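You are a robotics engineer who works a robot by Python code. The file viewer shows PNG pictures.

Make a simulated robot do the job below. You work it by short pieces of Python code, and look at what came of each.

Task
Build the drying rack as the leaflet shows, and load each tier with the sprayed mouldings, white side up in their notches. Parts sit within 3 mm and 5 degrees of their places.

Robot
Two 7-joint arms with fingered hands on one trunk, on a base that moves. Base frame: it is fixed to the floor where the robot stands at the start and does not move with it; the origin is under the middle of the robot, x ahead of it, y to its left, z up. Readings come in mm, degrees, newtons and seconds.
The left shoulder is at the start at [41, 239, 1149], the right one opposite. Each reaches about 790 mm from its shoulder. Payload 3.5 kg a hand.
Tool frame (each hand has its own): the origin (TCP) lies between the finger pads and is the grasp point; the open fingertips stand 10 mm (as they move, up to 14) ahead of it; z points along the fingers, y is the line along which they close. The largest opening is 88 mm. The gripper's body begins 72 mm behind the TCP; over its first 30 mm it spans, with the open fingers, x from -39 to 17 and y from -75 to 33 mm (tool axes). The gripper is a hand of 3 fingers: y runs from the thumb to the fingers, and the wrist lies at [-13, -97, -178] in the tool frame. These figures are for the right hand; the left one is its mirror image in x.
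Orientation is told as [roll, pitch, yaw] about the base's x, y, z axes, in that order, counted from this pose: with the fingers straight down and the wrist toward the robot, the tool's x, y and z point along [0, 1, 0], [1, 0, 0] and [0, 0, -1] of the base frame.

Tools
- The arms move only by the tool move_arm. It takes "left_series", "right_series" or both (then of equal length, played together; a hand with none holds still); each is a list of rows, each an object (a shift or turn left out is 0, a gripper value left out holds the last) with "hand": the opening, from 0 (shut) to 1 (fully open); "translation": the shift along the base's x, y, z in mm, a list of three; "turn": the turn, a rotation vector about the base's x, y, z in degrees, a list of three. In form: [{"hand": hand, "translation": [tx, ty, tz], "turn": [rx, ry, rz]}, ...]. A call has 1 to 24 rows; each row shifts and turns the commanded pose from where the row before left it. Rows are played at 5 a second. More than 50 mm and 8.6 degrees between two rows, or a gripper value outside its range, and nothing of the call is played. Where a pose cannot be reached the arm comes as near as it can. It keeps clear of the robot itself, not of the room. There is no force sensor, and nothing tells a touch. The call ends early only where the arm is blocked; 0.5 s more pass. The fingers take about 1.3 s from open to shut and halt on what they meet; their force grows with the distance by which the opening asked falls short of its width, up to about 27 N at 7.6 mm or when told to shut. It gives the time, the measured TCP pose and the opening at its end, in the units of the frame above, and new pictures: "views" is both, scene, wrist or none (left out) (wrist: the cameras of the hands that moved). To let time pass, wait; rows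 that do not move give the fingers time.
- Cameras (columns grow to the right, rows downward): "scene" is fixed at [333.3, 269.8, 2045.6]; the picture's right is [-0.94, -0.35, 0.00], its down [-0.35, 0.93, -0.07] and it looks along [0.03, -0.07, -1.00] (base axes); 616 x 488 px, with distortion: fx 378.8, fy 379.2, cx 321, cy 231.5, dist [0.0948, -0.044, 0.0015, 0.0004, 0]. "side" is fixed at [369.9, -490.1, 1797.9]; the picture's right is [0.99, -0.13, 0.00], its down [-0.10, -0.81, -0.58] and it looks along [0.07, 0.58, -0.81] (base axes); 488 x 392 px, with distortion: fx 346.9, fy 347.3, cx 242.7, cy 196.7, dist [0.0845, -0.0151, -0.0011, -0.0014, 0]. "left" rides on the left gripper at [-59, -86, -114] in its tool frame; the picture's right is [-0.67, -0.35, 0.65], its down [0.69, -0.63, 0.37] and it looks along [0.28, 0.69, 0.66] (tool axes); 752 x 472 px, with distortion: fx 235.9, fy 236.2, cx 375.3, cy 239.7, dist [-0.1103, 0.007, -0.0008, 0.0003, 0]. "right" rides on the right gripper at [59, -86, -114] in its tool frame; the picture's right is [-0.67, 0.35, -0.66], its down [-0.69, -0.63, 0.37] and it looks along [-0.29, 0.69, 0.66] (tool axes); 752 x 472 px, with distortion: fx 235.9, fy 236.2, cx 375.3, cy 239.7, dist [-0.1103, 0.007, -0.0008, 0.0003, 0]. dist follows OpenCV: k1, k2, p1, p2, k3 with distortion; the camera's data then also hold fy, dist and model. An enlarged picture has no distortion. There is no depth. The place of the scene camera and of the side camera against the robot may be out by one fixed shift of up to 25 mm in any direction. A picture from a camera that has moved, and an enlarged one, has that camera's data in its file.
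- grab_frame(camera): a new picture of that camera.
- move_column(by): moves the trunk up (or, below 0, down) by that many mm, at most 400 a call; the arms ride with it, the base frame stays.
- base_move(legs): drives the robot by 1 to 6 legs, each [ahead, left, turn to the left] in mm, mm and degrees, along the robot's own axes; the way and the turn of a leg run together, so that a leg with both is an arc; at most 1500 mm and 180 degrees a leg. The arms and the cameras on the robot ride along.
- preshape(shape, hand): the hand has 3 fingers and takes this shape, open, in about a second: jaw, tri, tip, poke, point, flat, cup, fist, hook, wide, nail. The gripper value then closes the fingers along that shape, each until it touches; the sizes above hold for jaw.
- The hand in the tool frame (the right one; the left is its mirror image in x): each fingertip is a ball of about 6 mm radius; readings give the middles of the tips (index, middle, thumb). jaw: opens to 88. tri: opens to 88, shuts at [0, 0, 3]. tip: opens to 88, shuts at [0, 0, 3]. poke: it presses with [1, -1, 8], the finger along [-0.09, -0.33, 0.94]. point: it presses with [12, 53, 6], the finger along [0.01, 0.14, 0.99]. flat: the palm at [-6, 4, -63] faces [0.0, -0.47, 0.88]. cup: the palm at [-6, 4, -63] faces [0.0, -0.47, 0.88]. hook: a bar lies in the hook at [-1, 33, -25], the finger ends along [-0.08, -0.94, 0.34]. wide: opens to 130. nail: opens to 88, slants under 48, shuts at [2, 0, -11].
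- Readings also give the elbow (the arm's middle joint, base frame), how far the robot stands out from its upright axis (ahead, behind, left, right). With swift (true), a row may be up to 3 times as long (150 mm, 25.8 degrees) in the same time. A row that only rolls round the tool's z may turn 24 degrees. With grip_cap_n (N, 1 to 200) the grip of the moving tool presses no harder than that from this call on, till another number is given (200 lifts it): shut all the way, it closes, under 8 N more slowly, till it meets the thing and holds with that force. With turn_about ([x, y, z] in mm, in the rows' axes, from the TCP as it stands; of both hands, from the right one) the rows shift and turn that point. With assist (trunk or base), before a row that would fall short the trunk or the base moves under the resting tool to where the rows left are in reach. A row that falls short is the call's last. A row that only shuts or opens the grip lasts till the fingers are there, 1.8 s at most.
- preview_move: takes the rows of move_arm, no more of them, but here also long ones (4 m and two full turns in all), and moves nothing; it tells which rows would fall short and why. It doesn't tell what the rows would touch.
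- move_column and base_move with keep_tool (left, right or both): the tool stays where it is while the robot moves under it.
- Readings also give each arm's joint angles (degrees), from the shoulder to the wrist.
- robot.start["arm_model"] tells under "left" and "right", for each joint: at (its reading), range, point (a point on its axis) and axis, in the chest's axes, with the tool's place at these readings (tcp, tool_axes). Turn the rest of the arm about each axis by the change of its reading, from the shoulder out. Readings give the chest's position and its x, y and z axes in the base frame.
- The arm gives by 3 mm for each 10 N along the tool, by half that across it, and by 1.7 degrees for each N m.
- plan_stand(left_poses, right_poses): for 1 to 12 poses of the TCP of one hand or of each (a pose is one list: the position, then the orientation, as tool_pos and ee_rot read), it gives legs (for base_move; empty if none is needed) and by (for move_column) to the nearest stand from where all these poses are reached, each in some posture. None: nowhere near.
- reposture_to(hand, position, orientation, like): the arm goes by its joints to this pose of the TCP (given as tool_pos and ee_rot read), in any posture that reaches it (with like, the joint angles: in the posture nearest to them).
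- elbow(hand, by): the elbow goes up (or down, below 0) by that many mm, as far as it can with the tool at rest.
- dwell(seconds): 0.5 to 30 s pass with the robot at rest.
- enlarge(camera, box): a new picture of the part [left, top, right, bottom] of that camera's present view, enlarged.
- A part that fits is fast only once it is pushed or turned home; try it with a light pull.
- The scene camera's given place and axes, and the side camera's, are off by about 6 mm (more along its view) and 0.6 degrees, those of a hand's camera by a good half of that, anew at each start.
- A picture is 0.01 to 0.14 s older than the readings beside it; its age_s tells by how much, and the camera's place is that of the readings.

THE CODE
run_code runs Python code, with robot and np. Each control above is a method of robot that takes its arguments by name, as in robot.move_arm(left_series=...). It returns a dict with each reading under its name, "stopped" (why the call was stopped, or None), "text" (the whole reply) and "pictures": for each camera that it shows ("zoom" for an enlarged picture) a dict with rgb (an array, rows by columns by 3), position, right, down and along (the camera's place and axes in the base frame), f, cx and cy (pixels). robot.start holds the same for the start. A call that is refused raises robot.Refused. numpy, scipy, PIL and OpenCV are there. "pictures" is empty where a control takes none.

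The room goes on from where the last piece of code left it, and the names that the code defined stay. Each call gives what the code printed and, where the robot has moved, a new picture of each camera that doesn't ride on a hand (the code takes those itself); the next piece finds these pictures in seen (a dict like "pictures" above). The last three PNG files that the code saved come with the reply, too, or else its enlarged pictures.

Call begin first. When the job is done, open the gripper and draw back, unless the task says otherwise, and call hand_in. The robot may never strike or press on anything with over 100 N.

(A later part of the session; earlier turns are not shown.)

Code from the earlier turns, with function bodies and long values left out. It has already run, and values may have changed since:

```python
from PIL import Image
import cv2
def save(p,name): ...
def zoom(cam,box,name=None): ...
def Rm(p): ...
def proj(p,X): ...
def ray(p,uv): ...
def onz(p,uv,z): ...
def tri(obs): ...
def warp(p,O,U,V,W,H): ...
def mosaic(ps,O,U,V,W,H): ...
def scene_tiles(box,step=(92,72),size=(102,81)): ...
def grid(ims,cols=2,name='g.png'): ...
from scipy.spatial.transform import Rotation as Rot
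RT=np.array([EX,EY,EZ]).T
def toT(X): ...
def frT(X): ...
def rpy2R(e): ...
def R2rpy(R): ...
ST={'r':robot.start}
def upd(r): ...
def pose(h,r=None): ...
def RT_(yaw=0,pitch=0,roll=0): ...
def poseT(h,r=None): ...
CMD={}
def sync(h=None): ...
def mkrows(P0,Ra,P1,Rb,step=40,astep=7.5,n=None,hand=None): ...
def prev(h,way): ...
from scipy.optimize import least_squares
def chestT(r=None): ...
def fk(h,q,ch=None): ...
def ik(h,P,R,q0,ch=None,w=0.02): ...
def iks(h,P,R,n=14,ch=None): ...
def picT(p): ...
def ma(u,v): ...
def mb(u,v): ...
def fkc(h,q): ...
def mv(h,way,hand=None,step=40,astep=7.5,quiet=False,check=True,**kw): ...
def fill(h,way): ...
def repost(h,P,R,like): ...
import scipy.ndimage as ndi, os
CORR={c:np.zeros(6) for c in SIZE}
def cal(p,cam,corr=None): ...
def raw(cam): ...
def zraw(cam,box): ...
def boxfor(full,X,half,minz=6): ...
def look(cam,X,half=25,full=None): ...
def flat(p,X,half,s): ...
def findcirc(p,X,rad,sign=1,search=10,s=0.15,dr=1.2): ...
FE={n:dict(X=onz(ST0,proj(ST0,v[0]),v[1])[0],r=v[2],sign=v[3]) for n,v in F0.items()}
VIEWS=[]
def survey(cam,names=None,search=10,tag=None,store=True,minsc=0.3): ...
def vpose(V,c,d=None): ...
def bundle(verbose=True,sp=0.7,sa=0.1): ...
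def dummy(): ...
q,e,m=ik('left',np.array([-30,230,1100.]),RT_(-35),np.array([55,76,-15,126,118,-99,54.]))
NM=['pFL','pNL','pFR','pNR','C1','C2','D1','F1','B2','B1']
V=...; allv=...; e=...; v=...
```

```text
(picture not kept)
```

```python
dummy();allv=[]
NM=['pFL','pNL','pFR','pNR','C1','C2','D1','A1','B2','B1']
mv('right',([-30,-100,1020],RT_(45)))
for P,R in [([-20,-50,1010],RT_(40,-30,0)),([0,-50,1000],RT_(40,25,0)),([0,-50,1000],RT_(40,0,-28)),([0,-50,1010],RT_(50,0,25))]:
    try: mv('right',(P,R))
    except RuntimeError as e: print(e);continue
    V,v=survey('right',NM,search=5,minsc=.75);allv+=v
mv('right',[([-30,-100,1020],RT_(45)),([-60,-340,1000],RT_(55))])
bundle()
for V in VIEWS:
    if V['cam'] in('left','right'):
        o,A=vpose(V,CORR[V['cam']],V['d']);P,R=V['tcp'];Pc,Rc=V['cmd']
        print(V['cam'],((o-P)@R).round(1),'given',((V['pos']-P)@R).round(1),'cmd',((o-Pc)@Rc).round(1))
```

```text
right at [ -30.6 -100.  1020.6] err [-0.6 -0.   0.6] rot [-0.2 -0.1 -0.2] w 87.6 elb [-179. -436. 1111.] q [ 67.  58. -41. 126.  98. -92.  59.]
right at [ -20.3  -49.6 1009.8] err [-0.3  0.4 -0.2] rot [-0.2 -0.  -0.3] w 87.6 elb [-219. -420.  998.] q [ 45.  46. -36. 136.  50. -74.  61.]
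right at [  0.7 -48.6 999. ] err [ 0.7  1.4 -1. ] rot [-0.3 -0.2  0.2] w 87.6 elb [-114. -326. 1145.] q [  86.   39.  -58.   97.  117. -112.   69.]
right at [  1.  -49.3 998.4] err [ 1.   0.7 -1.6] rot [ 0.   0.  -0.2] w 87.6 elb [-118. -343. 1127.] q [  82.   41.  -63.  123.   80. -116.   81.]
right at [   1.   -50.3 1010.8] err [ 1.  -0.3  0.8] rot [ 0.1 -0.2 -0.2] w 87.6 elb [-162. -394. 1068.] q [ 64.  47. -38. 104. 114. -84.  42.]
right at [ -59.7 -343.   998.5] err [ 0.3 -3.  -1.5] rot [ 0.1 -0.2  0.1] w 87.6 elb [-366. -541. 1143.] q [ 14.  89.   1. 115. 130. -75.  -9.]
scene [  0.1   -0.    -0.12  -5.99 -11.91  10.68]
side [-0.07  0.33 -0.41  9.02 10.9   0.  ]
left [ 0.01  0.21  0.27 -3.62  3.07  6.39]
right [ 0.22  0.12  0.16 -0.48  1.24  9.39]
0 right 7 max 0.07 rms 0.04 [ 0.04 -0.11 -0.01  0.04 -0.62  0.17]
1 scene 16 max 0.13 rms 0.06 
2 right 7 max 0.06 rms 0.04 [-0.05  0.06 -0.04  0.21  0.28 -0.03]
3 right 8 max 0.08 rms 0.04 [-0.03 -0.01 -0.06 -0.24 -0.31  0.95]
4 right 7 max 0.05 rms 0.03 [-0.01  0.05 -0.02  0.09 -0.79 -0.59]
5 right 5 max 0.05 rms 0.02 [ 0.01 -0.02  0.    0.35  0.42 -0.23]
6 right 7 max 0.11 rms 0.04 [-0.01 -0.01  0.06 -0.29  0.05 -0.18]
7 right 8 max 0.08 rms 0.03 [-0.03  0.07 -0.07  0.48  0.46  0.3 ]
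8 side 11 max 0.06 rms 0.03 
9 left 8 max 0.08 rms 0.04 [ 0.13 -0.06 -0.01  0.31  0.84 -0.04]
10 left 5 max 0.07 rms 0.03 [ 0.01 -0.04 -0.03 -0.53  0.18  0.35]
11 left 7 max 0.09 rms 0.05 [-0.06 -0.05 -0.02 -0.24 -0.07 -0.  ]
12 left 3 max 0.04 rms 0.02 [ 0.   -0.   -0.   -0.15  0.74  0.8 ]
13 left 5 max 0.04 rms 0.02 [-0.01  0.04  0.06  0.75 -0.45 -0.83]
14 left 9 max 0.06 rms 0.03 [-0.02  0.13 -0.01 -0.59 -0.41 -0.07]
15 left 5 max 0.04 rms 0.02 [-0.09 -0.01  0.08  0.16 -0.61  0.28]
16 left 8 max 0.07 rms 0.03 [-0.07  0.02 -0.03  0.28 -0.66 -0.25]
17 right 5 max 0.06 rms 0.03 [ 0.02 -0.02  0.05  0.04  0.47 -0.45]
18 right 10 max 0.06 rms 0.03 [ 0.09 -0.06  0.03  0.38  0.52  0.95]
19 right 7 max 0.06 rms 0.04 [-0.05  0.05 -0.06 -0.92 -0.37 -0.24]
20 right 9 max 0.06 rms 0.04 [ 0.06 -0.01  0.05 -0.19  0.35 -0.78]
{'pFL': [86.8, 71.6, 843.3], 'pNL': [-89.1, 70.7, 843.3], 'pFR': [87.7, -98.3, 843.3], 'pNR': [-88.2, -99.2, 843.3], 'A1': [107.7, 223.3, 869.3], 'A2': [-68.1, 222.3, 869.3], 'B1': [122.5, 160.2, 869.3], 'B2': [-53.4, 155.2, 869.3], 'C1': [-145.1, 131.0, 869.3], 'C2': [-144.9, -44.9, 869.3], 'D1': [-24.8, -187.8, 869.3], 'D2': [-23.9, -363.8, 869.3], 'E1': [-23.7, -409.7, 869.3], 'E2': [-22.7, -585.6, 869.3], 'F1': [-136.9, -205.3, 869.3], 'F2': [-144.6, -381.1, 869.3]}
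right [  55.1  -80.8 -107.4] given [  58.8  -86.1 -114.2] cmd [  55.7  -79.9 -106.2]
right [  55.  -80. -106.] given [  58.1  -85.8 -113. ] cmd [  57.9  -80.  -105. ]
right [  56.2  -80.8 -107.3] given [  59.2  -86.1 -113.3] cmd [  54.4  -79.5 -105.7]
right [  54.8  -79.8 -106. ] given [  58.8  -85.4 -113.6] cmd [  54.7  -80.4 -105.5]
right [  55.6  -79.3 -106.5] given [  58.8  -85.4 -113.7] cmd [  51.9  -78.9 -108.5]
right [  54.7  -79.3 -105.5] given [  57.8  -84.6 -112.7] cmd [  52.4  -81.  -105.2]
right [  54.9  -80.  -106. ] given [  58.2  -86.2 -112.7] cmd [  53.3  -81.9 -105.8]
left [ -51.5  -81.6 -109.5] given [ -58.7  -85.2 -112.5] cmd [ -51.7  -82.8 -109.7]
left [ -51.9  -81.3 -109.4] given [ -58.2  -84.5 -112.1] cmd [ -54.8  -79.8 -109.8]
left [ -51.1  -81.8 -109.9] given [ -57.2  -85.6 -112.9] cmd [ -51.5  -81.5 -109.6]
left [ -52.4  -80.9 -109.3] given [ -59.2  -84.  -111.4] cmd [ -51.8  -81.8 -109.7]
left [ -51.1  -81.6 -109.6] given [ -57.6  -85.7 -113.7] cmd [ -51.   -83.6 -110.5]
left [ -50.7  -80.8 -109.3] given [ -56.4  -84.4 -112.4] cmd [ -51.3  -80.1 -111.1]
left [ -52.3  -83.2 -108.8] given [ -58.4  -87.5 -111.4] cmd [ -52.7  -81.6 -108.8]
left [ -51.2  -82.2 -110.1] given [ -57.5  -86.7 -113.4] cmd [ -51.6  -81.7 -110.6]
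right [  55.5  -79.7 -106.2] given [  58.3  -85.3 -113.8] cmd [  56.8  -79.4 -105.9]
right [  54.8  -79.2 -106.4] given [  57.9  -84.9 -112.3] cmd [  56.2  -77.2 -105.9]
right [  55.4  -80.6 -107.7] given [  58.2  -85.2 -114.8] cmd [  56.3  -79.  -106.4]
right [  54.7  -80.1 -106. ] given [  57.9  -85.8 -113.9] cmd [  54.5  -80.1 -106.7]
at 53 s; pictures: scene, side, z.png
```

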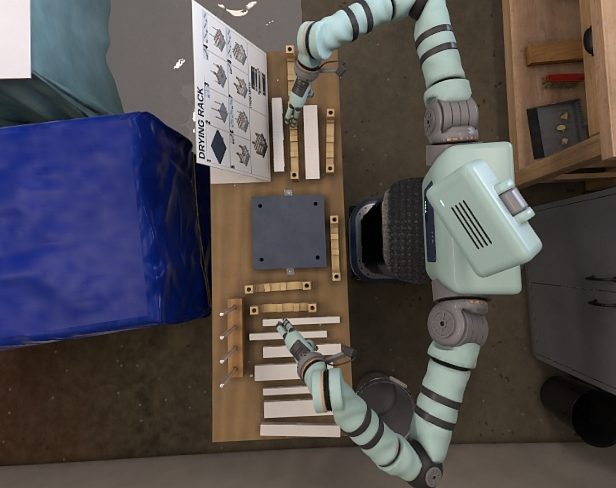

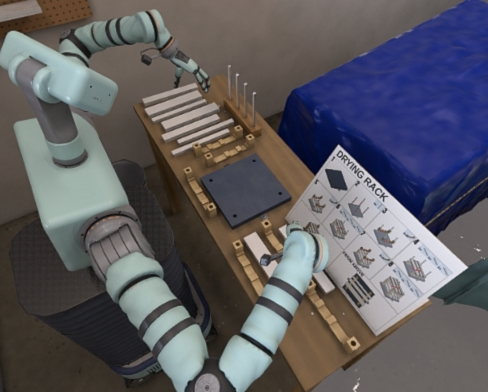

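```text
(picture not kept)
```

```python
H=np.array([FE[n]['X'] for n in ['pFL','pNL','pFR','pNR']]);c=H.mean(0);c[2]=0
d=(H[0]-H[1])+(H[2]-H[3]);e=(H[0]-H[2])+(H[1]-H[3]);ang=(np.arctan2(d[1],d[0])+np.arctan2(-e[0],e[1]))/2;print(c,np.degrees(ang))
Q=Rot.from_rotvec([0,0,ang]).as_matrix()
C0=frT(c);RT=RT@Q
tp=lambda X:(np.array(X)-c)@Q
for n in FE:FE[n]['X']=tp(FE[n]['X'])
for V in VIEWS:
    V['pos']=tp(V['pos']);V['A']=V['A']@Q
    if V['tcp']: V['tcp']=(tp(V['tcp'][0]),Q.T@V['tcp'][1]);V['cmd']=(tp(V['cmd'][0]),Q.T@V['cmd'][1])
for h in CMD:CMD[h]=(tp(CMD[h][0]),Q.T@CMD[h][1])
bundle(False);print({n:FE[n]['X'].round(1).tolist() for n in FE})
MOUNT={}
for h in('left','right'):
    L=[];Rs=[]
    for V in VIEWS:
        if V['cam']==h:
            o,A=vpose(V,CORR[h],V['d']);P,R=V['tcp'];L.append((o-P)@R);Rs.append(A@R)
    MOUNT[h]=(np.mean(L,0),Rot.from_matrix(np.array(Rs)).mean().as_matrix());print(h,MOUNT[h][0],np.std(L,0),(Rot.from_matrix(np.array(Rs))*Rot.from_matrix(MOUNT[h][1]).inv()).as_rotvec(degrees=True).std(0))
a=look('side',[160,320,930],130);b=look('scene',[160,320,930],130)
RODV=[a,b]
grid([a,b],2,'a.png')
a=look('side',[35,170,845],100);b=look('left',[35,170,845],110);RAILV=[a,b];grid([a,b],2,'b.png')
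```

```text
[ -0.72 -13.79   0.  ] 0.30365504859501996
{'pFL': [88.0, 85.0, 843.3], 'pNL': [-88.0, 84.9, 843.3], 'pFR': [87.9, -85.0, 843.3], 'pNR': [-87.9, -84.9, 843.3], 'A1': [109.7, 236.5, 869.3], 'A2': [-66.1, 236.4, 869.3], 'B1': [124.1, 173.3, 869.3], 'B2': [-51.8, 169.2, 869.3], 'C1': [-143.6, 145.6, 869.3], 'C2': [-144.4, -30.3, 869.3], 'D1': [-25.0, -173.9, 869.3], 'D2': [-25.0, -349.8, 869.3], 'E1': [-25.1, -395.7, 869.3], 'E2': [-25.0, -571.7, 869.3], 'F1': [-137.2, -190.8, 869.3], 'F2': [-145.8, -366.5, 869.3]}
left [ -51.54  -81.68 -109.49] [0.56 0.72 0.38] [0.05 0.04 0.05]
right [  55.16  -79.97 -106.46] [0.45 0.56 0.65] [0.09 0.07 0.03]
at 53 s; pictures: a.png, b.png
```

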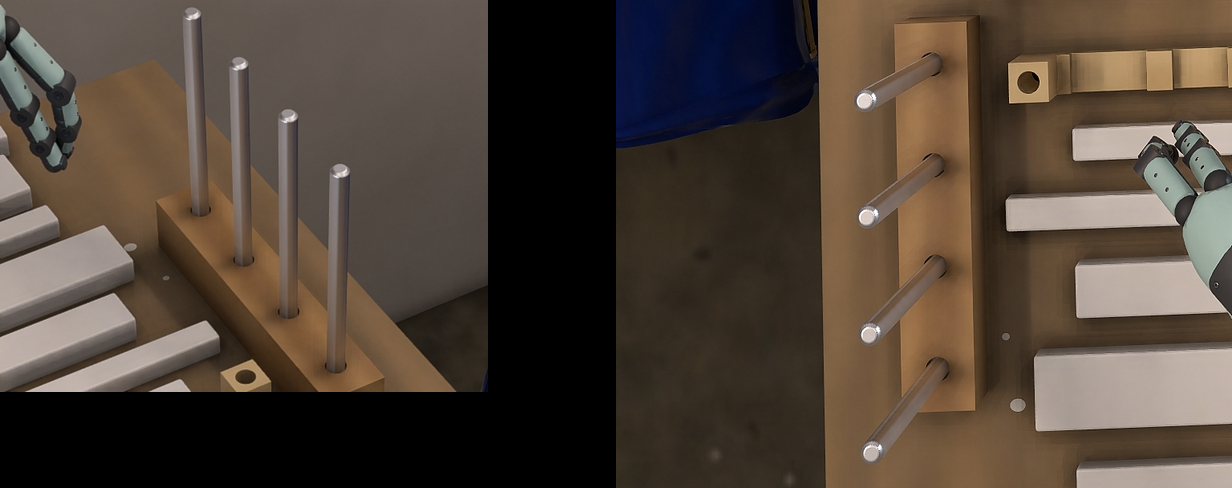

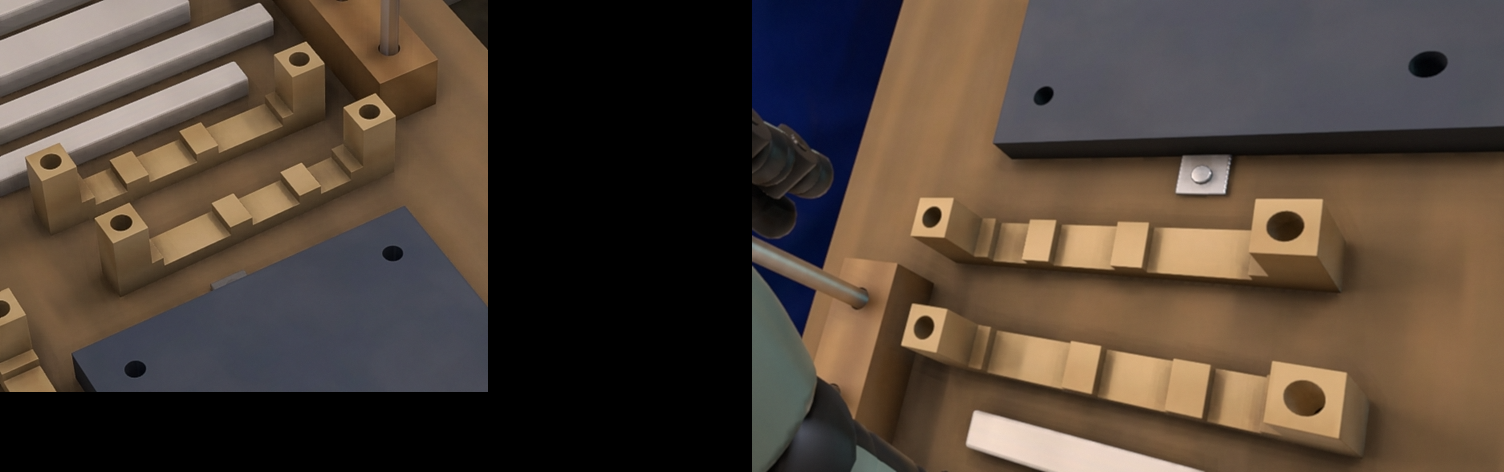

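```python
a,b=RODV
for s_,t_,s2,t2 in [((339,170),(864,101),(335,366),(931,64)),((288,116),(868,216),(288,312),(933,165)),((239,63),(869,334),(243,260),(936,267)),((192,13),(872,452),(200,211),(938,369))]:
    print(tri([(a,s_),(b,(t_[0]-616,t_[1]))]),tri([(a,s2),(b,(t2[0]-616,t2[1]))]))
u=FE['B1']['X']-FE['B2']['X'];u/=np.linalg.norm(u);n=np.cross([0,0,1],u);mid=(FE['B1']['X']+FE['B2']['X'])/2
def ruler(im,s,x0,y0,xs=10,ys=5,flipx=False):
    im=im.copy();H,W=im.shape[:2]
    for x in np.arange(np.ceil(x0/xs)*xs,x0+W*s,xs):
        i=int(round((x-x0)/s));cv2.line(im,(i,H-8),(i,H),(0,255,0),1);cv2.putText(im,'%d'%x,(i-8,H-10),0,.33,(0,255,0),1)
    for y in np.arange(np.floor(y0/ys)*ys,y0-H*s,-ys):
        j=int(round((y0-y)/s));cv2.line(im,(0,j),(8,j),(0,255,0),1);cv2.putText(im,'%d'%y,(10,j+3),0,.33,(0,255,0),1)
    return im
s=0.16
O=mid-12*n-110*u;O[2]=875
ps=[look('side',mid+u*k-[0,0,25],50) for k in(-60,60)]
i1=ruler(mosaic(ps,O,u*s,np.array([0,0,-s]),1375,370),s,-110,875)
ps=[look('left',mid+u*k-[0,0,25],60) for k in(-60,60)]
O=mid+12*n-110*u;O[2]=875
i2=ruler(mosaic(ps,O,u*s,np.array([0,0,-s]),1375,370),s,-110,875)
grid([i1,i2],1,'a.png')
```

```text
(array([ 170.08,  225.18, 1012.49]), [0.2764294473179649, 0.27642944731804203]) (array([169.79, 224.81, 858.87]), [0.11443728838242402, 0.11443728838246095])
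(array([ 169.62,  284.37, 1012.41]), [0.22683698412888603, 0.22683698412884293]) (array([169.96, 285.  , 858.44]), [0.1374615384164378, 0.1374615384163778])
(array([ 170.17,  344.69, 1012.52]), [0.16417028424219632, 0.16417028424216276]) (array([169.74, 345.19, 858.42]), [0.14798943425892724, 0.14798943425886002])
(array([ 169.87,  404.35, 1012.89]), [0.3615984392703065, 0.36159843927038243]) (array([169.9 , 405.22, 857.79]), [0.049064991886028884, 0.04906499188617696])
at 53 s; pictures: a.png
```

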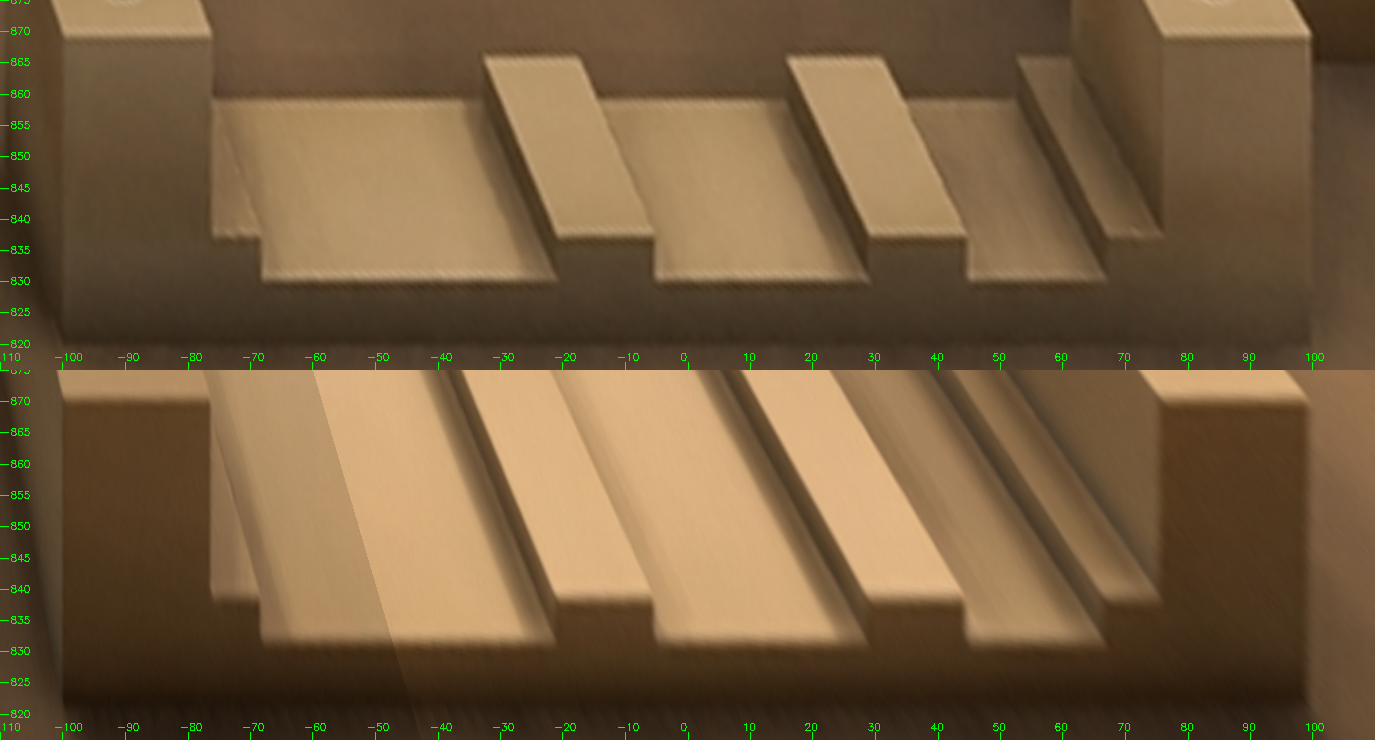

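```python
ZT=819.3;ZP=843.3
for n in ['pFL','pNR','B1']:
    p=look('left',FE[n]['X'],14);print(n,findcirc(p,FE[n]['X'],6.4,1,3,s=0.1)['r'])
def topview(cam,X,hx,hy,s,tiles=None):
    full=raw(cam);X=np.array(X,float)
    nx=max(1,int(np.ceil(hx/110)));ny=max(1,int(np.ceil(hy/110)))
    ps=[look(cam,X+[hx*(2*i+1-nx)/nx,hy*(2*j+1-ny)/ny,0],max(hx/nx,hy/ny)+8,full) for i in range(nx) for j in range(ny)]
    ps=[p for p in ps if p is not None]
    im=mosaic(ps,X+[hx,hy,0],np.array([0,-s,0]),np.array([-s,0,0]),int(2*hy/s),int(2*hx/s))
    Hh,W=im.shape[:2];st=10 if s<0.3 else 20
    for y in np.arange(np.floor((X[1]+hy)/st)*st,X[1]-hy,-st):
        i=int(round((X[1]+hy-y)/s));cv2.line(im,(i,Hh-8),(i,Hh),(0,255,0),1);cv2.putText(im,'%d'%y,(i-10,Hh-10),0,.33,(0,255,0),1)
    for x in np.arange(np.floor((X[0]+hx)/st)*st,X[0]-hx,-st):
        j=int(round((X[0]+hx-x)/s));cv2.line(im,(0,j),(8,j),(0,255,0),1);cv2.putText(im,'%d'%x,(10,j+3),0,.33,(0,255,0),1)
    return im,ps
a=look('side',[-40,-110,830],45);b=look('scene',[-60,-170,830],45);c_=look('right',[-80,-180,830],45);d_=look('left',[170,225,1000],20)
MV=[a,b,c_]
grid([a,b,c_,d_],2,'a.png')
```

```text
pFL 6.3266234593825015
pNR 6.27413200106266
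B1 6.620844275260713
at 53 s; pictures: a.png
```

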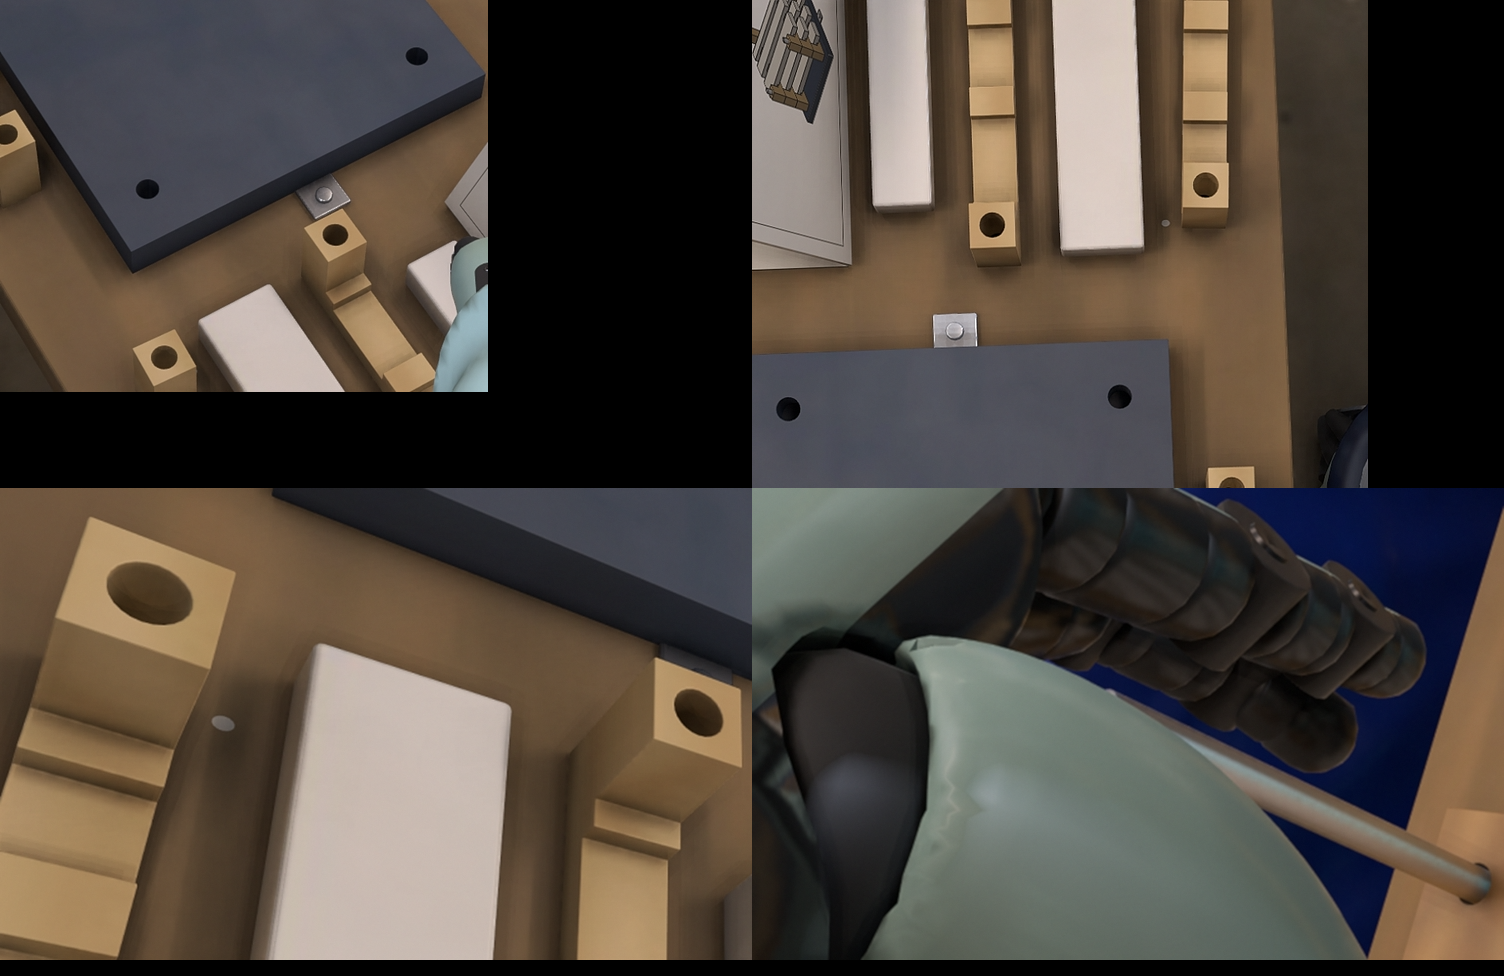

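```python
a,b,c_=MV
print(tri([(a,(199,320)),(b,(391,246)),(c_,(316,157))]),tri([(a,(271,286)),(b,(309,249)),(c_,(511,219))]))
def grip(h,w,n=1,**kw):
    r=upd(robot.move_arm(**{h+'_series':[{'hand':float(np.clip(w/88,0,1))}]*n},**kw));print(h,'width',r[h+'_gripper_width'],r[h+'_fingertips']);return r
mv('left',([0,70,1000],RT_(0)))
mv('right',[([-40,-200,1000],RT_(55)),([-10,-110,930],RT_(50))])
ims=[]
for w in (45,12):
    grip('left',w,2)
    P,R=poseT('left')
    p=look('right',P+[0,0,35],60);s=0.25
    im,m=warp(p,P+[-70,0,115],np.array([s,0,0]),np.array([0,0,-s]),560,540);ims.append(ruler(im,s,-70,115,10,10))
grid(ims,2,'a.png');print(p['position'])
```

```text
(array([-102.75, -166.52,  837.18]), [0.2050510466080828, 0.850418106682559, 0.9537282652757074]) (array([ -58.9 , -166.98,  836.86]), [0.9297076342670191, 0.8372930303200392, 1.3178179017275047])
left at [  -1.2   74.2 1002.2] err [-1.2  4.2  2.2] rot [ 0.2 -0.1 -0.1] w 87.6 elb [-122.  369. 1152.] q [  84.   47.  -63.  122.   94. -119.  128.]
right at [ -10.3 -109.   933. ] err [-0.3  1.   3. ] rot [-0.2 -0.1  0.1] w 87.6 elb [-211. -432. 1050.] q [ 53.  56. -41. 120.  88. -81.  38.]
left width 44.4 [[-5.4, 27.6, 2.7], [8.7, 28.0, 2.7], [0.4, -29.0, 2.3]]
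Traceback (most recent call last):
  File "code23", line 13, in <module>
    im,m=warp(p,P+[-70,0,115],np.array([s,0,0]),np.array([0,0,-s]),560,540);ims.append(ruler(im,s,-70,115,10,10))
         ~~~~^^^^^^^^^^^^^^^^^^^^^^^^^^^^^^^^^^^^^^^^^^^^^^^^^^^^^^^^^^^^^^
  File "code4", line 5, in warp
    uv=proj(p,X).astype(np.float32)
       ~~~~^^^^^
  File "code3", line 10, in proj
    X=np.atleast_2d(np.array(X,float)); c=(X-np.array(p['position']))@Rm(p).T
                                                      ~^^^^^^^^^^^^
TypeError: 'NoneType' object is not subscriptable
at 59 s; pictures: scene, side
```

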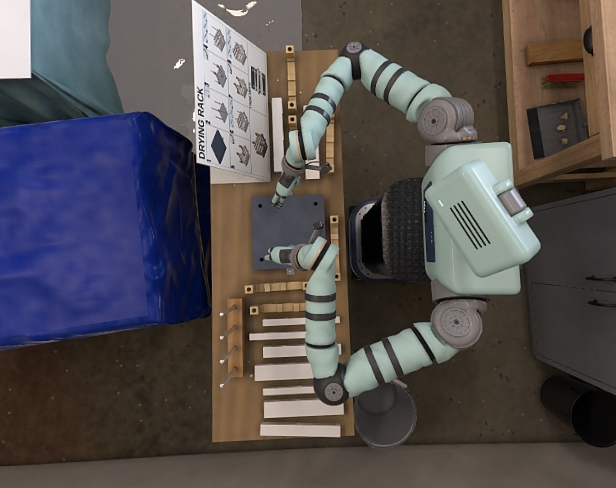

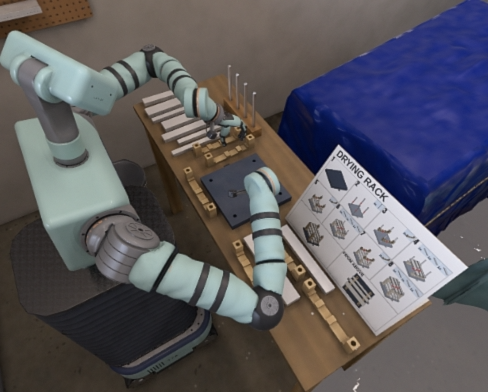

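```python
mv('right',([-10,-130,960],RT_(50,-15)))
mv('left',([0,50,900],RT_(0)))
ims=[]
for w in (45,12):
    grip('left',w,2)
    P,R=poseT('left')
    p=look('right',P+[0,0,35],60);s=0.25
    im,m=warp(p,P+[-70,0,115],np.array([s,0,0]),np.array([0,0,-s]),560,540);ims.append(ruler(im,s,-70,115,10,10))
grid(ims,2,'a.png');print(p['position'])
grid([raw('left'),look('left',P,30)],2,'b.png')
```

```text
right at [  -9.5 -130.6  961.7] err [ 0.5 -0.6  1.7] rot [0.1 0.1 0.2] w 87.6 elb [-264. -465. 1038.] q [ 39.  61. -28. 125.  84. -64.  26.]
left at [ -0.1  51.5 900.9] err [-0.1  1.5  0.9] rot [ 0.   0.3 -0.1] w 44.4 elb [-127.  351. 1076.] q [  73.   39.  -69.  116.   74. -113.  126.]
left width 44.4 [[-5.4, 27.6, 2.7], [8.7, 28.0, 2.7], [0.4, -29.0, 2.3]]
left width 11.0 [[-4.1, 8.9, 2.9], [9.2, 11.1, 3.3], [-0.1, -10.0, 2.7]]
[-120.76 -177.18 1043.42]
at 63 s; pictures: scene, side, a.png, b.png
```

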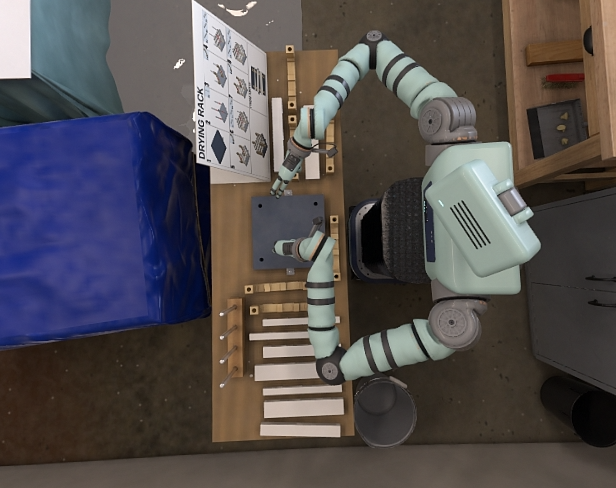

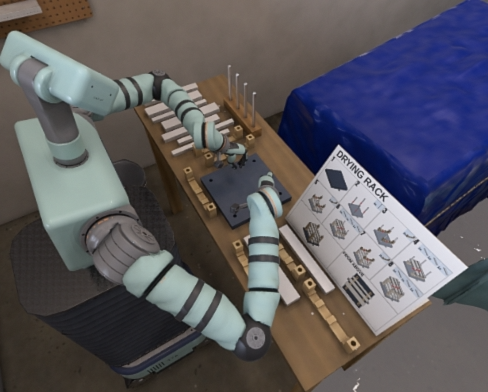

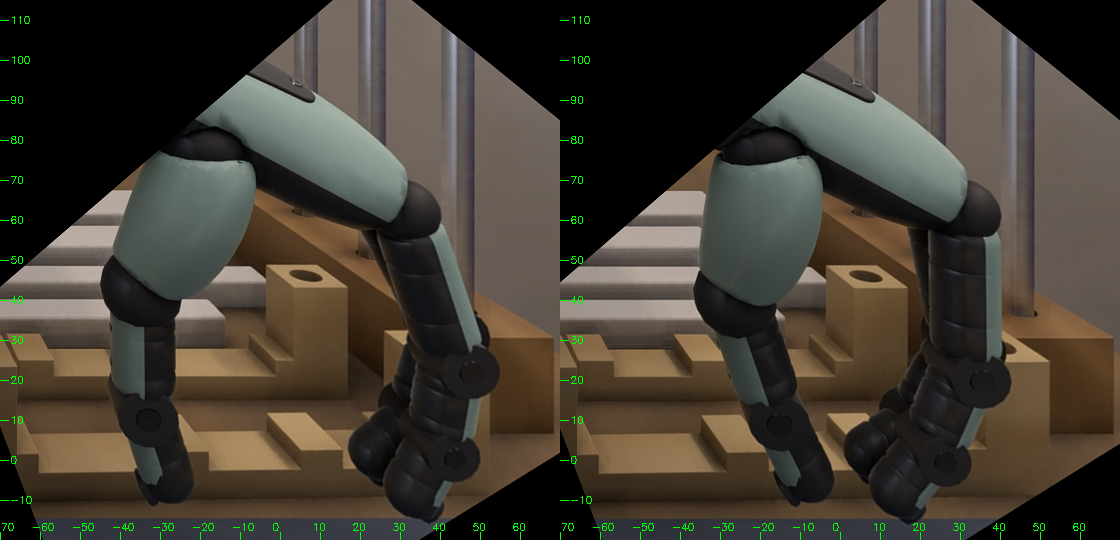

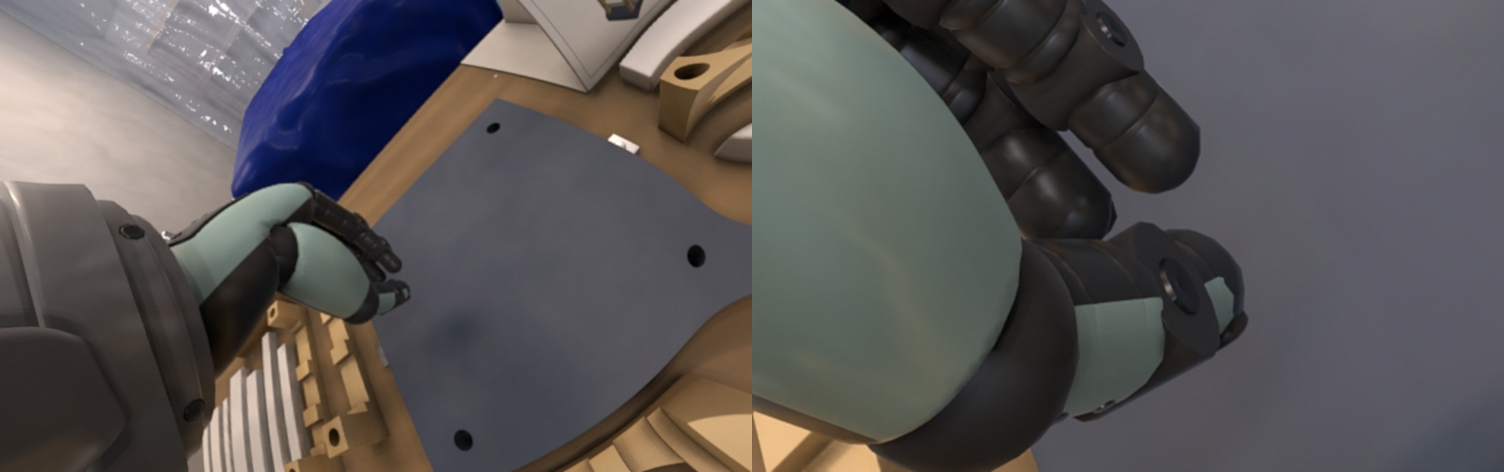

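```python
dummy()
mv('left',([0,60,960],RT_(-20)))
for w in (34,24,18,14,6,0): grip('left',w,2)
r=upd(robot.preshape(shape='tri',hand='left'));print(r['left_fingertips'],r['left_shape'])
for w in (45,30,20,12,6,0): grip('left',w,2)
```

```text
left at [ -0.9  59.6 957.9] err [-0.9 -0.4 -2.1] rot [0.2 0.  0.2] w 12.3 elb [-130.  387. 1106.] q [  75.   47.  -61.  121.   79. -100.   98.]
left width 34.1 [[-4.9, 22.8, 2.7], [8.9, 22.4, 2.0], [0.2, -23.0, 2.0]]
left width 21.2 [[-4.3, 17.9, 4.2], [8.7, 18.6, 3.2], [-0.4, -17.1, 2.7]]
left width 16.6 [[-5.2, 7.7, 1.0], [8.4, 12.1, 2.2], [-0.4, -3.1, -0.6]]
left width 12.0 [[-4.6, 12.4, 4.1], [8.4, 12.7, 2.6], [0.1, -12.4, 3.0]]
left width 6.4 [[-4.9, 5.1, 1.4], [9.2, 8.1, 3.0], [-0.3, -3.6, 0.8]]
left width 0.0 [[-5.2, -1.3, 2.7], [9.7, 2.1, 2.2], [1.4, 2.2, -0.1]]
[[-7.3, 43.2, 4.1], [8.4, 43.8, 5.9], [0.0, -43.6, 2.5]] tri
left width 44.5 [[-7.0, 29.1, 4.4], [8.0, 28.8, 2.9], [0.5, -29.0, 3.2]]
left width 30.3 [[-7.2, 20.3, 3.1], [6.6, 19.8, 2.5], [0.2, -20.8, 2.2]]
left width 18.0 [[-6.7, 16.4, 4.1], [6.4, 17.1, 3.6], [-0.2, -15.8, 2.9]]
left width 11.1 [[-7.4, 11.2, 2.8], [7.2, 10.3, 3.2], [-0.3, -11.6, 1.9]]
left width 5.9 [[-6.7, 7.0, 3.2], [6.4, 8.5, 2.2], [0.1, -7.1, 2.4]]
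left width 0.0 [[-7.8, -0.4, 2.1], [6.7, 0.7, 2.3], [-0.1, 0.7, 0.3]]
at 79 s; pictures: scene, side, z.png
```

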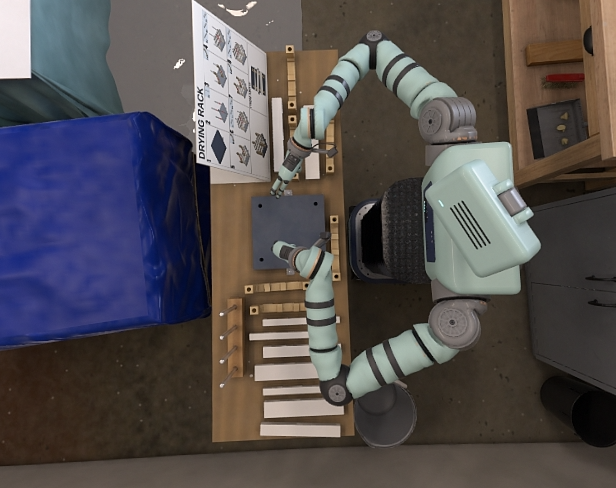

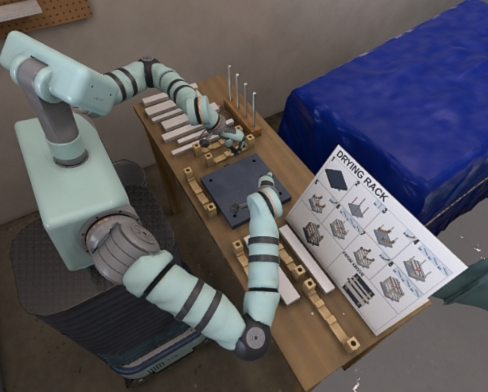

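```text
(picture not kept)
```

```python
FIX={}
def stamp(): return ST['r']['time_s']
def fixed(p,cam):
    if cam in FIX and FIX[cam][0]==stamp():
        _,o,A=FIX[cam];p=dict(p);p['position']=o;p['right'],p['down'],p['along']=A
    return p
def see(cam,X,half=25,full=None):
    p=look(cam,X,half,full)
    return None if p is None else fixed(p,cam)
def est(h):
    # best estimate of the TCP pose
    mo,mA=MOUNT[h]
    if h in FIX and FIX[h][0]==stamp():
        _,o,A=FIX[h];R=A.T@mA;return o-R@mo,R
    f=cal(raw(h),h);R=Rm(f).T@mA;P=f['position']-R@mo;P2,R2=poseT(h)
    return (P+P2)/2,Rot.from_matrix([R,R2]).mean().as_matrix()
def pnp(h,names,verbose=True):
    FIX.pop(h,None);P,R=est(h);mo,mA=MOUNT[h];o0=P+R@mo;A0=mA@R.T
    V,vis=survey(h,names,search=3,store=False,minsc=.8)
    ob={n:v for n,v in V['obs'].items()}
    def f(d):
        A=A0@Rot.from_rotvec(d[:3],degrees=True).as_matrix().T;o=o0+d[3:];res=[d[:3]/.06,d[3:]/.4]
        for n,v in ob.items():
            Y=A@(FE[n]['X']-o);res.append((Y[:2]/Y[2]-v['x'])*Y[2]/0.07)
        return np.concatenate(res)
    s=least_squares(f,np.zeros(6),loss='soft_l1',f_scale=2);d=s.x
    FIX[h]=(stamp(),o0+d[3:],A0@Rot.from_rotvec(d[:3],degrees=True).as_matrix().T)
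    if verbose: print('pnp',h,list(ob),d.round(2),'maxres %.2f'%(np.abs(s.fun[6:]).max()*.07 if ob else 0))
def servo(h,P,R=None,tol=0.6,it=3,quiet=False,**kw):
    P=np.array(P,float);R=CMD[h][1] if R is None else R
    for i in range(it):
        Pm,Rm_=est(h);e=P-Pm
        if np.abs(e).max()<tol:break
        mv(h,(CMD[h][0]+e,None),quiet=True,check=False,**kw)
    Pm,Rm_=est(h)
    if not quiet:print('servo',h,Pm.round(1),'err',(Pm-P).round(1),'rot',Rot.from_matrix(Rm_@R.T).as_rotvec(degrees=True).round(2),'n',i)
def rodline(p,A,B,r=6.0,search=6,s=0.08):
    A=np.array(A,float);B=np.array(B,float);L=np.linalg.norm(B-A);u=(B-A)/L
    n=np.cross(u,A-p['position']);n/=np.linalg.norm(n)
    hw=search+r+2;W=int(2*hw/s)+1;ds=0.5;Hh=int(L/ds)+1
    im,m=warp(p,A-hw*n,n*s,u*ds,W,Hh)
    g=ndi.gaussian_filter(np.sqrt(im.astype(float)+8),(1.5,1.5,0));G=np.linalg.norm(np.gradient(g,axis=1),axis=2);G=G/(G+0.10)*ndi.binary_erosion(m,iterations=6)
    rows=np.arange(Hh);t=rows/(Hh-1)
    def sc(c0,c1,rr):
        c=c0+(c1-c0)*t
        return (ndi.map_coordinates(G,[rows,(hw+c-rr)/s],order=1)+ndi.map_coordinates(G,[rows,(hw+c+rr)/s],order=1)).mean()
    cs=np.arange(-search,search+.01,.3);S=np.array([[sc(a,b,r) for b in cs] for a in cs]);i,j=np.unravel_index(S.argmax(),S.shape)
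    from scipy.optimize import minimize
    x0=np.array([cs[i],cs[j],r]);o=minimize(lambda v:-sc(*v),x0,method='Nelder-Mead',options=dict(initial_simplex=x0+np.r_[np.zeros((1,3)),np.eye(3)*.12],xatol=.005,fatol=1e-5))
    c0,c1,rr=o.x;A2=A+c0*n;B2=B+c1*n;N=np.cross(B2-A2,A2-p['position']);N/=np.linalg.norm(N)
    vis=im.copy()
    for k in range(0,Hh,12):
        c=c0+(c1-c0)*t[k]
        for e in(-rr,rr): cv2.circle(vis,(int((hw+c+e)/s),k),2,(255,0,0),-1)
    vis=cv2.resize(vis[::-1],(140,260),interpolation=cv2.INTER_AREA);cv2.putText(vis,'%s %.2f'%(p['cam'],-o.fun),(2,12),0,.4,(0,255,0),1)
    return dict(N=N,d=N@A2,r=rr,score=-o.fun,vis=vis,cam=p['cam'],z=(A[2],B[2]),c=(c0,c1))
def rodaxis(ls,z0,z1):
    out=[]
    for z in(z0,z1):
        M=np.array([l['N'][:2] for l in ls]);b=np.array([l['d']-l['N'][2]*z for l in ls]);x=np.linalg.lstsq(M,b,rcond=None)[0];out.append((np.r_[x,z],M@x-b))
    return out
mv('right',[([-40,-220,990],RT_(55)),([-60,-310,980],RT_(58))])
grip('left',44,2)
mv('left',[([40,150,1070],RT_(-35)),([170,225,1045],RT_(-35))]);servo('left',[170,225,1045])
ls=[]
for cam in('side','scene','left'):
    p=see(cam,[170,225,935],80);l=rodline(p,[170,225,868],[170,225,1003]);ls.append(l);print(cam,l['r'],l['c'])
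print(rodaxis(ls,860,1010));grid([l['vis'] for l in ls],3,'a.png')
```

```text
right at [ -58.1 -310.8  982.3] err [ 1.9 -0.8  2.3] rot [ 0.1  0.1 -0. ] w 87.6 elb [-364. -522. 1143.] q [ 20.  88.  -8. 116. 128. -72. -11.]
left width 43.6 [[-6.8, 27.9, 2.6], [6.1, 27.5, 4.3], [0.2, -29.0, 1.4]]
left at [ 167.7  227.8 1044.9] err [-2.3  2.8 -0.1] rot [-0.1  0.1 -0. ] w 43.6 elb [-148.  420. 1134.] q [ 76.  56. -41.  77. 105. -86.  24.]
servo left [ 169.4  226.9 1044.3] err [-0.6  1.9 -0.7] rot [-0.06  0.04  0.1 ] n 2
side 6.000236017743608 (np.float64(0.07908417085686387), np.float64(0.08096297124662712))
scene 6.0561902283177 (np.float64(-0.10809920994353639), np.float64(0.0011181363618749393))
left 5.8181007585935145 (np.float64(0.8348340014665552), np.float64(1.081983710052737))
[(array([170.52, 225.56, 860.  ]), array([-0.22,  0.39, -0.23])), (array([ 170.69,  225.82, 1010.  ]), array([-0.23,  0.41, -0.24]))]
at 87 s; pictures: scene, side, a.png
```

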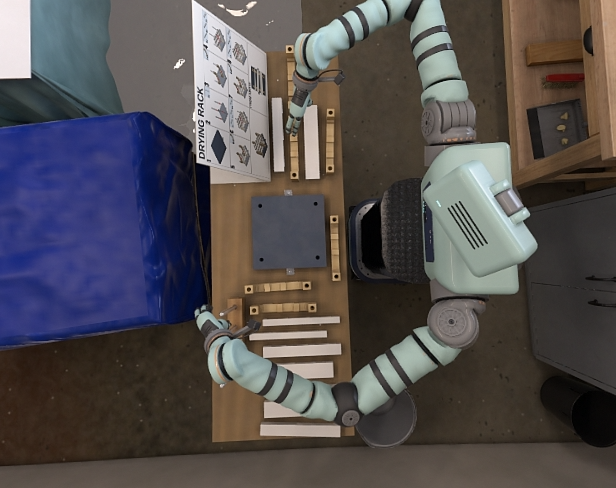

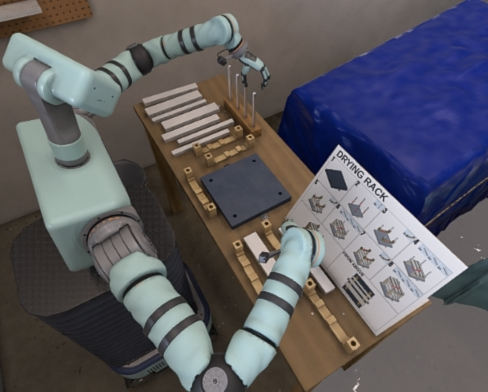

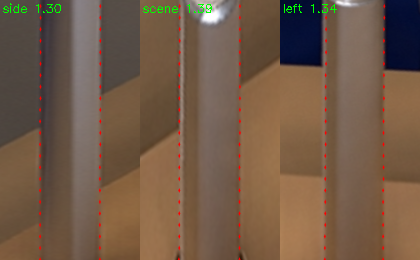

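```python
dummy()
NM=['A1','B1','pFL','pFR']
pnp('left',NM);P0=est('left')[0];c0=CMD['left'][0].copy();print(P0,c0,poseT('left')[0])
for d in [(0,0,0),(0,-1,0),(0,-1,0),(0,-1,0),(0,1,0),(1,0,0),(-1,0,0),(0,0,-3),(0,0,-3)]:
    mv('left',(CMD['left'][0]+d,None),quiet=True,check=False);pnp('left',NM,False)
    P,R=est('left');print(d,'cmd',CMD['left'][0]-c0,'true',P-P0,'read',poseT('left')[0]-P0,'t',stamp(),'chest',chestT()[0],Rot.from_matrix(R@CMD['left'][1].T).as_rotvec(degrees=True))
```

```text
pnp left ['A1', 'B1', 'pFL', 'pFR'] [-0.07 -0.08 -0.02  0.51 -0.64  0.02] maxres 0.09
[ 170.07  226.04 1044.51] [ 170.61  224.93 1044.95] [ 169.46  226.87 1045.3 ]
(0, 0, 0) cmd [0. 0. 0.] true [-0.07  0.18  0.  ] read [-0.66  0.96  0.79] t 87.5 chest [-456.48   13.71 1148.1 ] [-0.13 -0.03  0.07]
(0, -1, 0) cmd [ 0. -1.  0.] true [ 0.35 -1.54  0.59] read [ 0.63 -1.64  0.79] t 88.0 chest [-456.48   13.71 1148.1 ] [-0.06  0.04  0.1 ]
(0, -1, 0) cmd [ 0. -2.  0.] true [ 0.62 -2.08  1.07] read [ 0.94 -2.2   1.29] t 88.4 chest [-456.48   13.71 1148.1 ] [-0.06  0.04  0.09]
(0, -1, 0) cmd [ 0. -3.  0.] true [ 1.02 -3.63  0.66] read [ 1.52 -2.88  0.39] t 88.7 chest [-456.39   13.67 1148.  ] [-0.06  0.05  0.09]
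(0, 1, 0) cmd [ 0. -2.  0.] true [ 1.02 -3.69  0.71] read [ 1.52 -2.88  0.39] t 89.0 chest [-456.48   13.71 1148.1 ] [-0.06  0.04  0.09]
(1, 0, 0) cmd [ 1. -2.  0.] true [ 1.01 -3.68  0.66] read [ 1.52 -2.88  0.39] t 89.3 chest [-456.48   13.71 1148.1 ] [-0.06  0.04  0.09]
(-1, 0, 0) cmd [ 0. -2.  0.] true [ 1.02 -3.67  0.66] read [ 1.52 -2.88  0.39] t 89.6 chest [-456.48   13.71 1148.1 ] [-0.06  0.05  0.08]
(0, 0, -3) cmd [ 0. -2. -3.] true [ 1.72 -3.02 -2.97] read [ 1.71 -2.96 -2.31] t 90.2 chest [-456.39   13.67 1148.  ] [-0.09  0.05  0.09]
(0, 0, -3) cmd [ 0. -2. -6.] true [ 1.28 -3.94 -4.68] read [ 0.84 -3.47 -4.31] t 90.8 chest [-456.48   13.71 1148.1 ] [-0.08 -0.02  0.08]
at 91 s; pictures: scene, side, z.png
```

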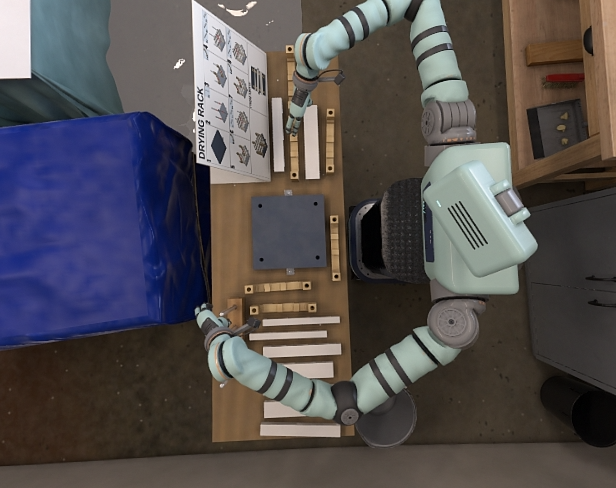

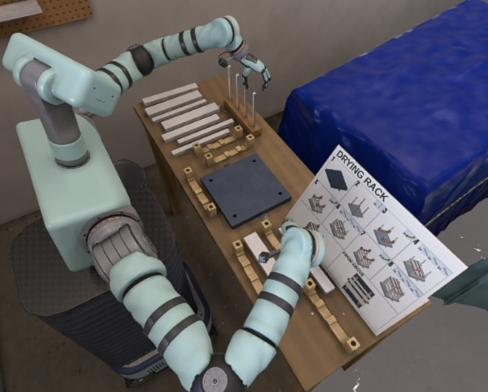

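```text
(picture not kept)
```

```python
mv('left',([170,225.5,995.5],RT_(-35)),step=15);servo('left',[170,225,995.5],tol=0.8,it=4)
grip('left',0,3,grip_cap_n=15)
ps=[see(cam,[170,225,1000],25) for cam in('side','left','scene','right')]
grid([cv2.resize(p['rgb'],None,fx=.7,fy=.7,interpolation=cv2.INTER_AREA) for p in ps if p],3,'a.png')
ls=[rodline(see(cam,[170,225,935],70),[170,225,868],[170,225,975]) for cam in('side','scene')];print(rodaxis(ls,860,1010))
```

```text
left at [172.4 225.  995.8] err [ 2.4 -0.5  0.3] rot [0.  0.  0.1] w 43.6 elb [-150.  422. 1105.] q [ 71.  54. -41.  77.  99. -81.  22.]
servo left [169.8 224.7 995.7] err [-0.2 -0.3  0.2] rot [-0.04 -0.04  0.11] n 3
left width 2.4 [[-7.1, 11.0, 2.5], [7.7, -1.3, 0.4], [0.0, -8.0, 1.6]]
[(array([170.27, 225.47, 860.  ]), array([0., 0.])), (array([ 169.34,  219.4 , 1010.  ]), array([0., 0.]))]
at 95 s; pictures: scene, side, a.png
```

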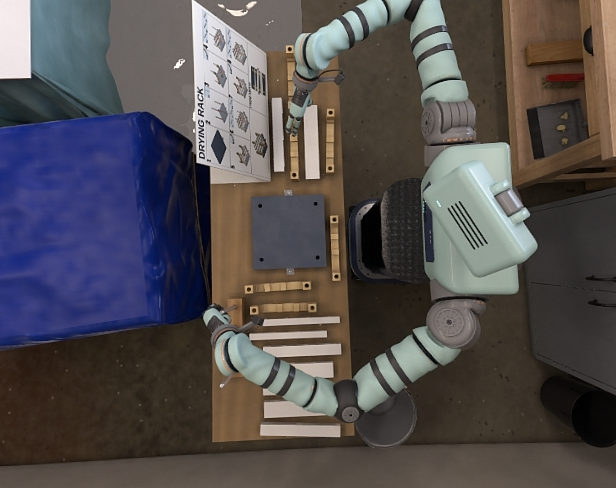

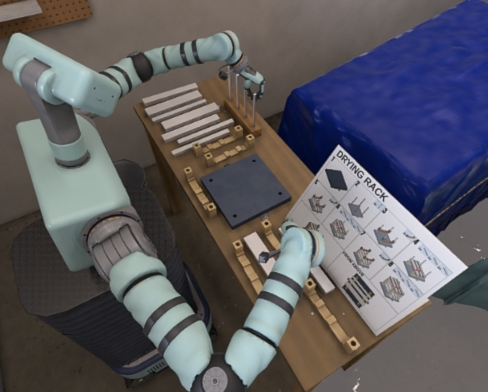

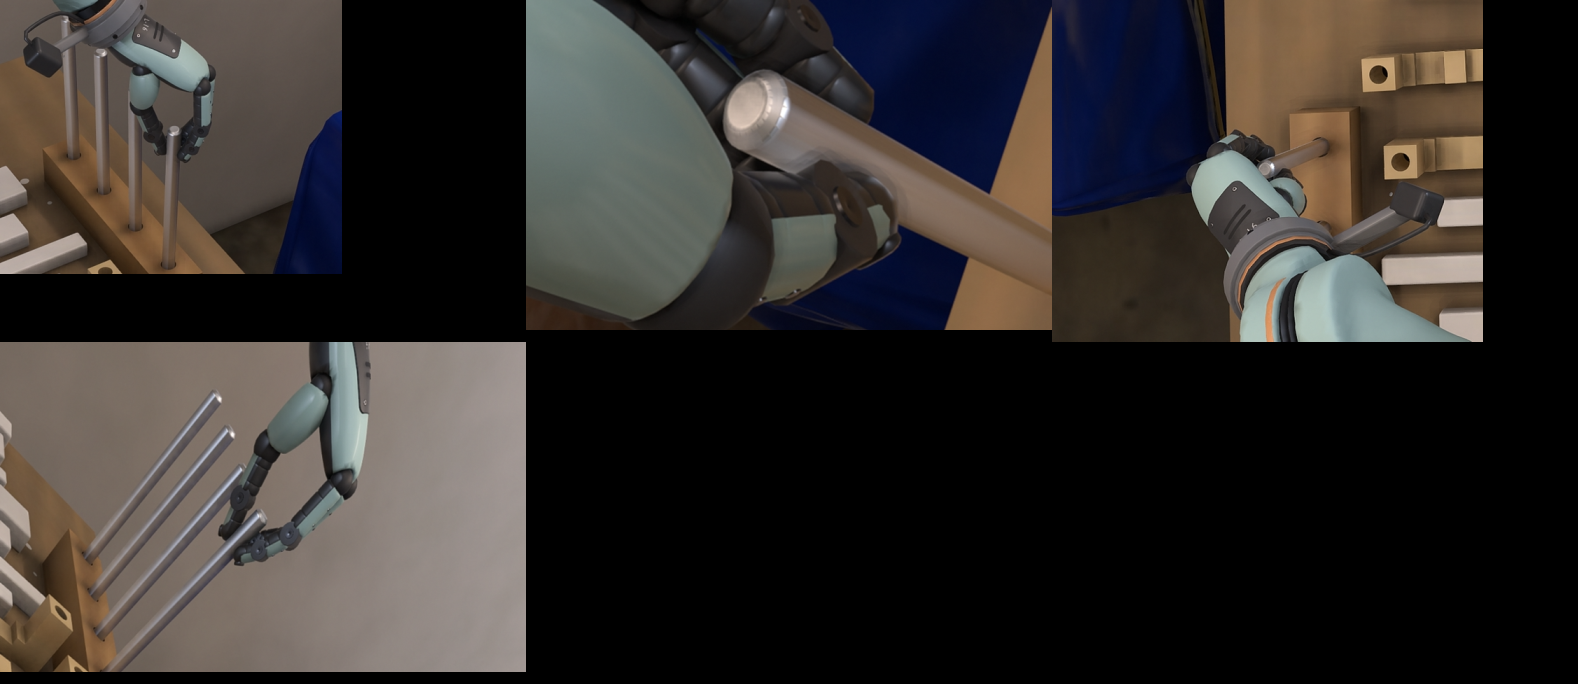

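```python
dummy()
grip('left',30,3,grip_cap_n=200)
def standrod(y,cams=('side','scene')):
    ls=[rodline(see(cam,[170,y,935],70),[170,y,868],[170,y,975]) for cam in cams];o=rodaxis(ls,860,992);print('rod',o[0][0],o[1][0],[round(l['score'],2) for l in ls]);return o[1][0]
X=standrod(225);print(est('left')[0])
```

```text
left width 28.6 [[-5.9, 20.9, 3.9], [7.4, 21.5, 2.6], [0.0, -20.9, 2.3]]
rod [170.53 225.8  860.  ] [170.15 225.61 992.  ] [np.float64(1.24), np.float64(1.32)]
[169.58 224.19 994.93]
at 97 s; pictures: scene, side, z.png
```

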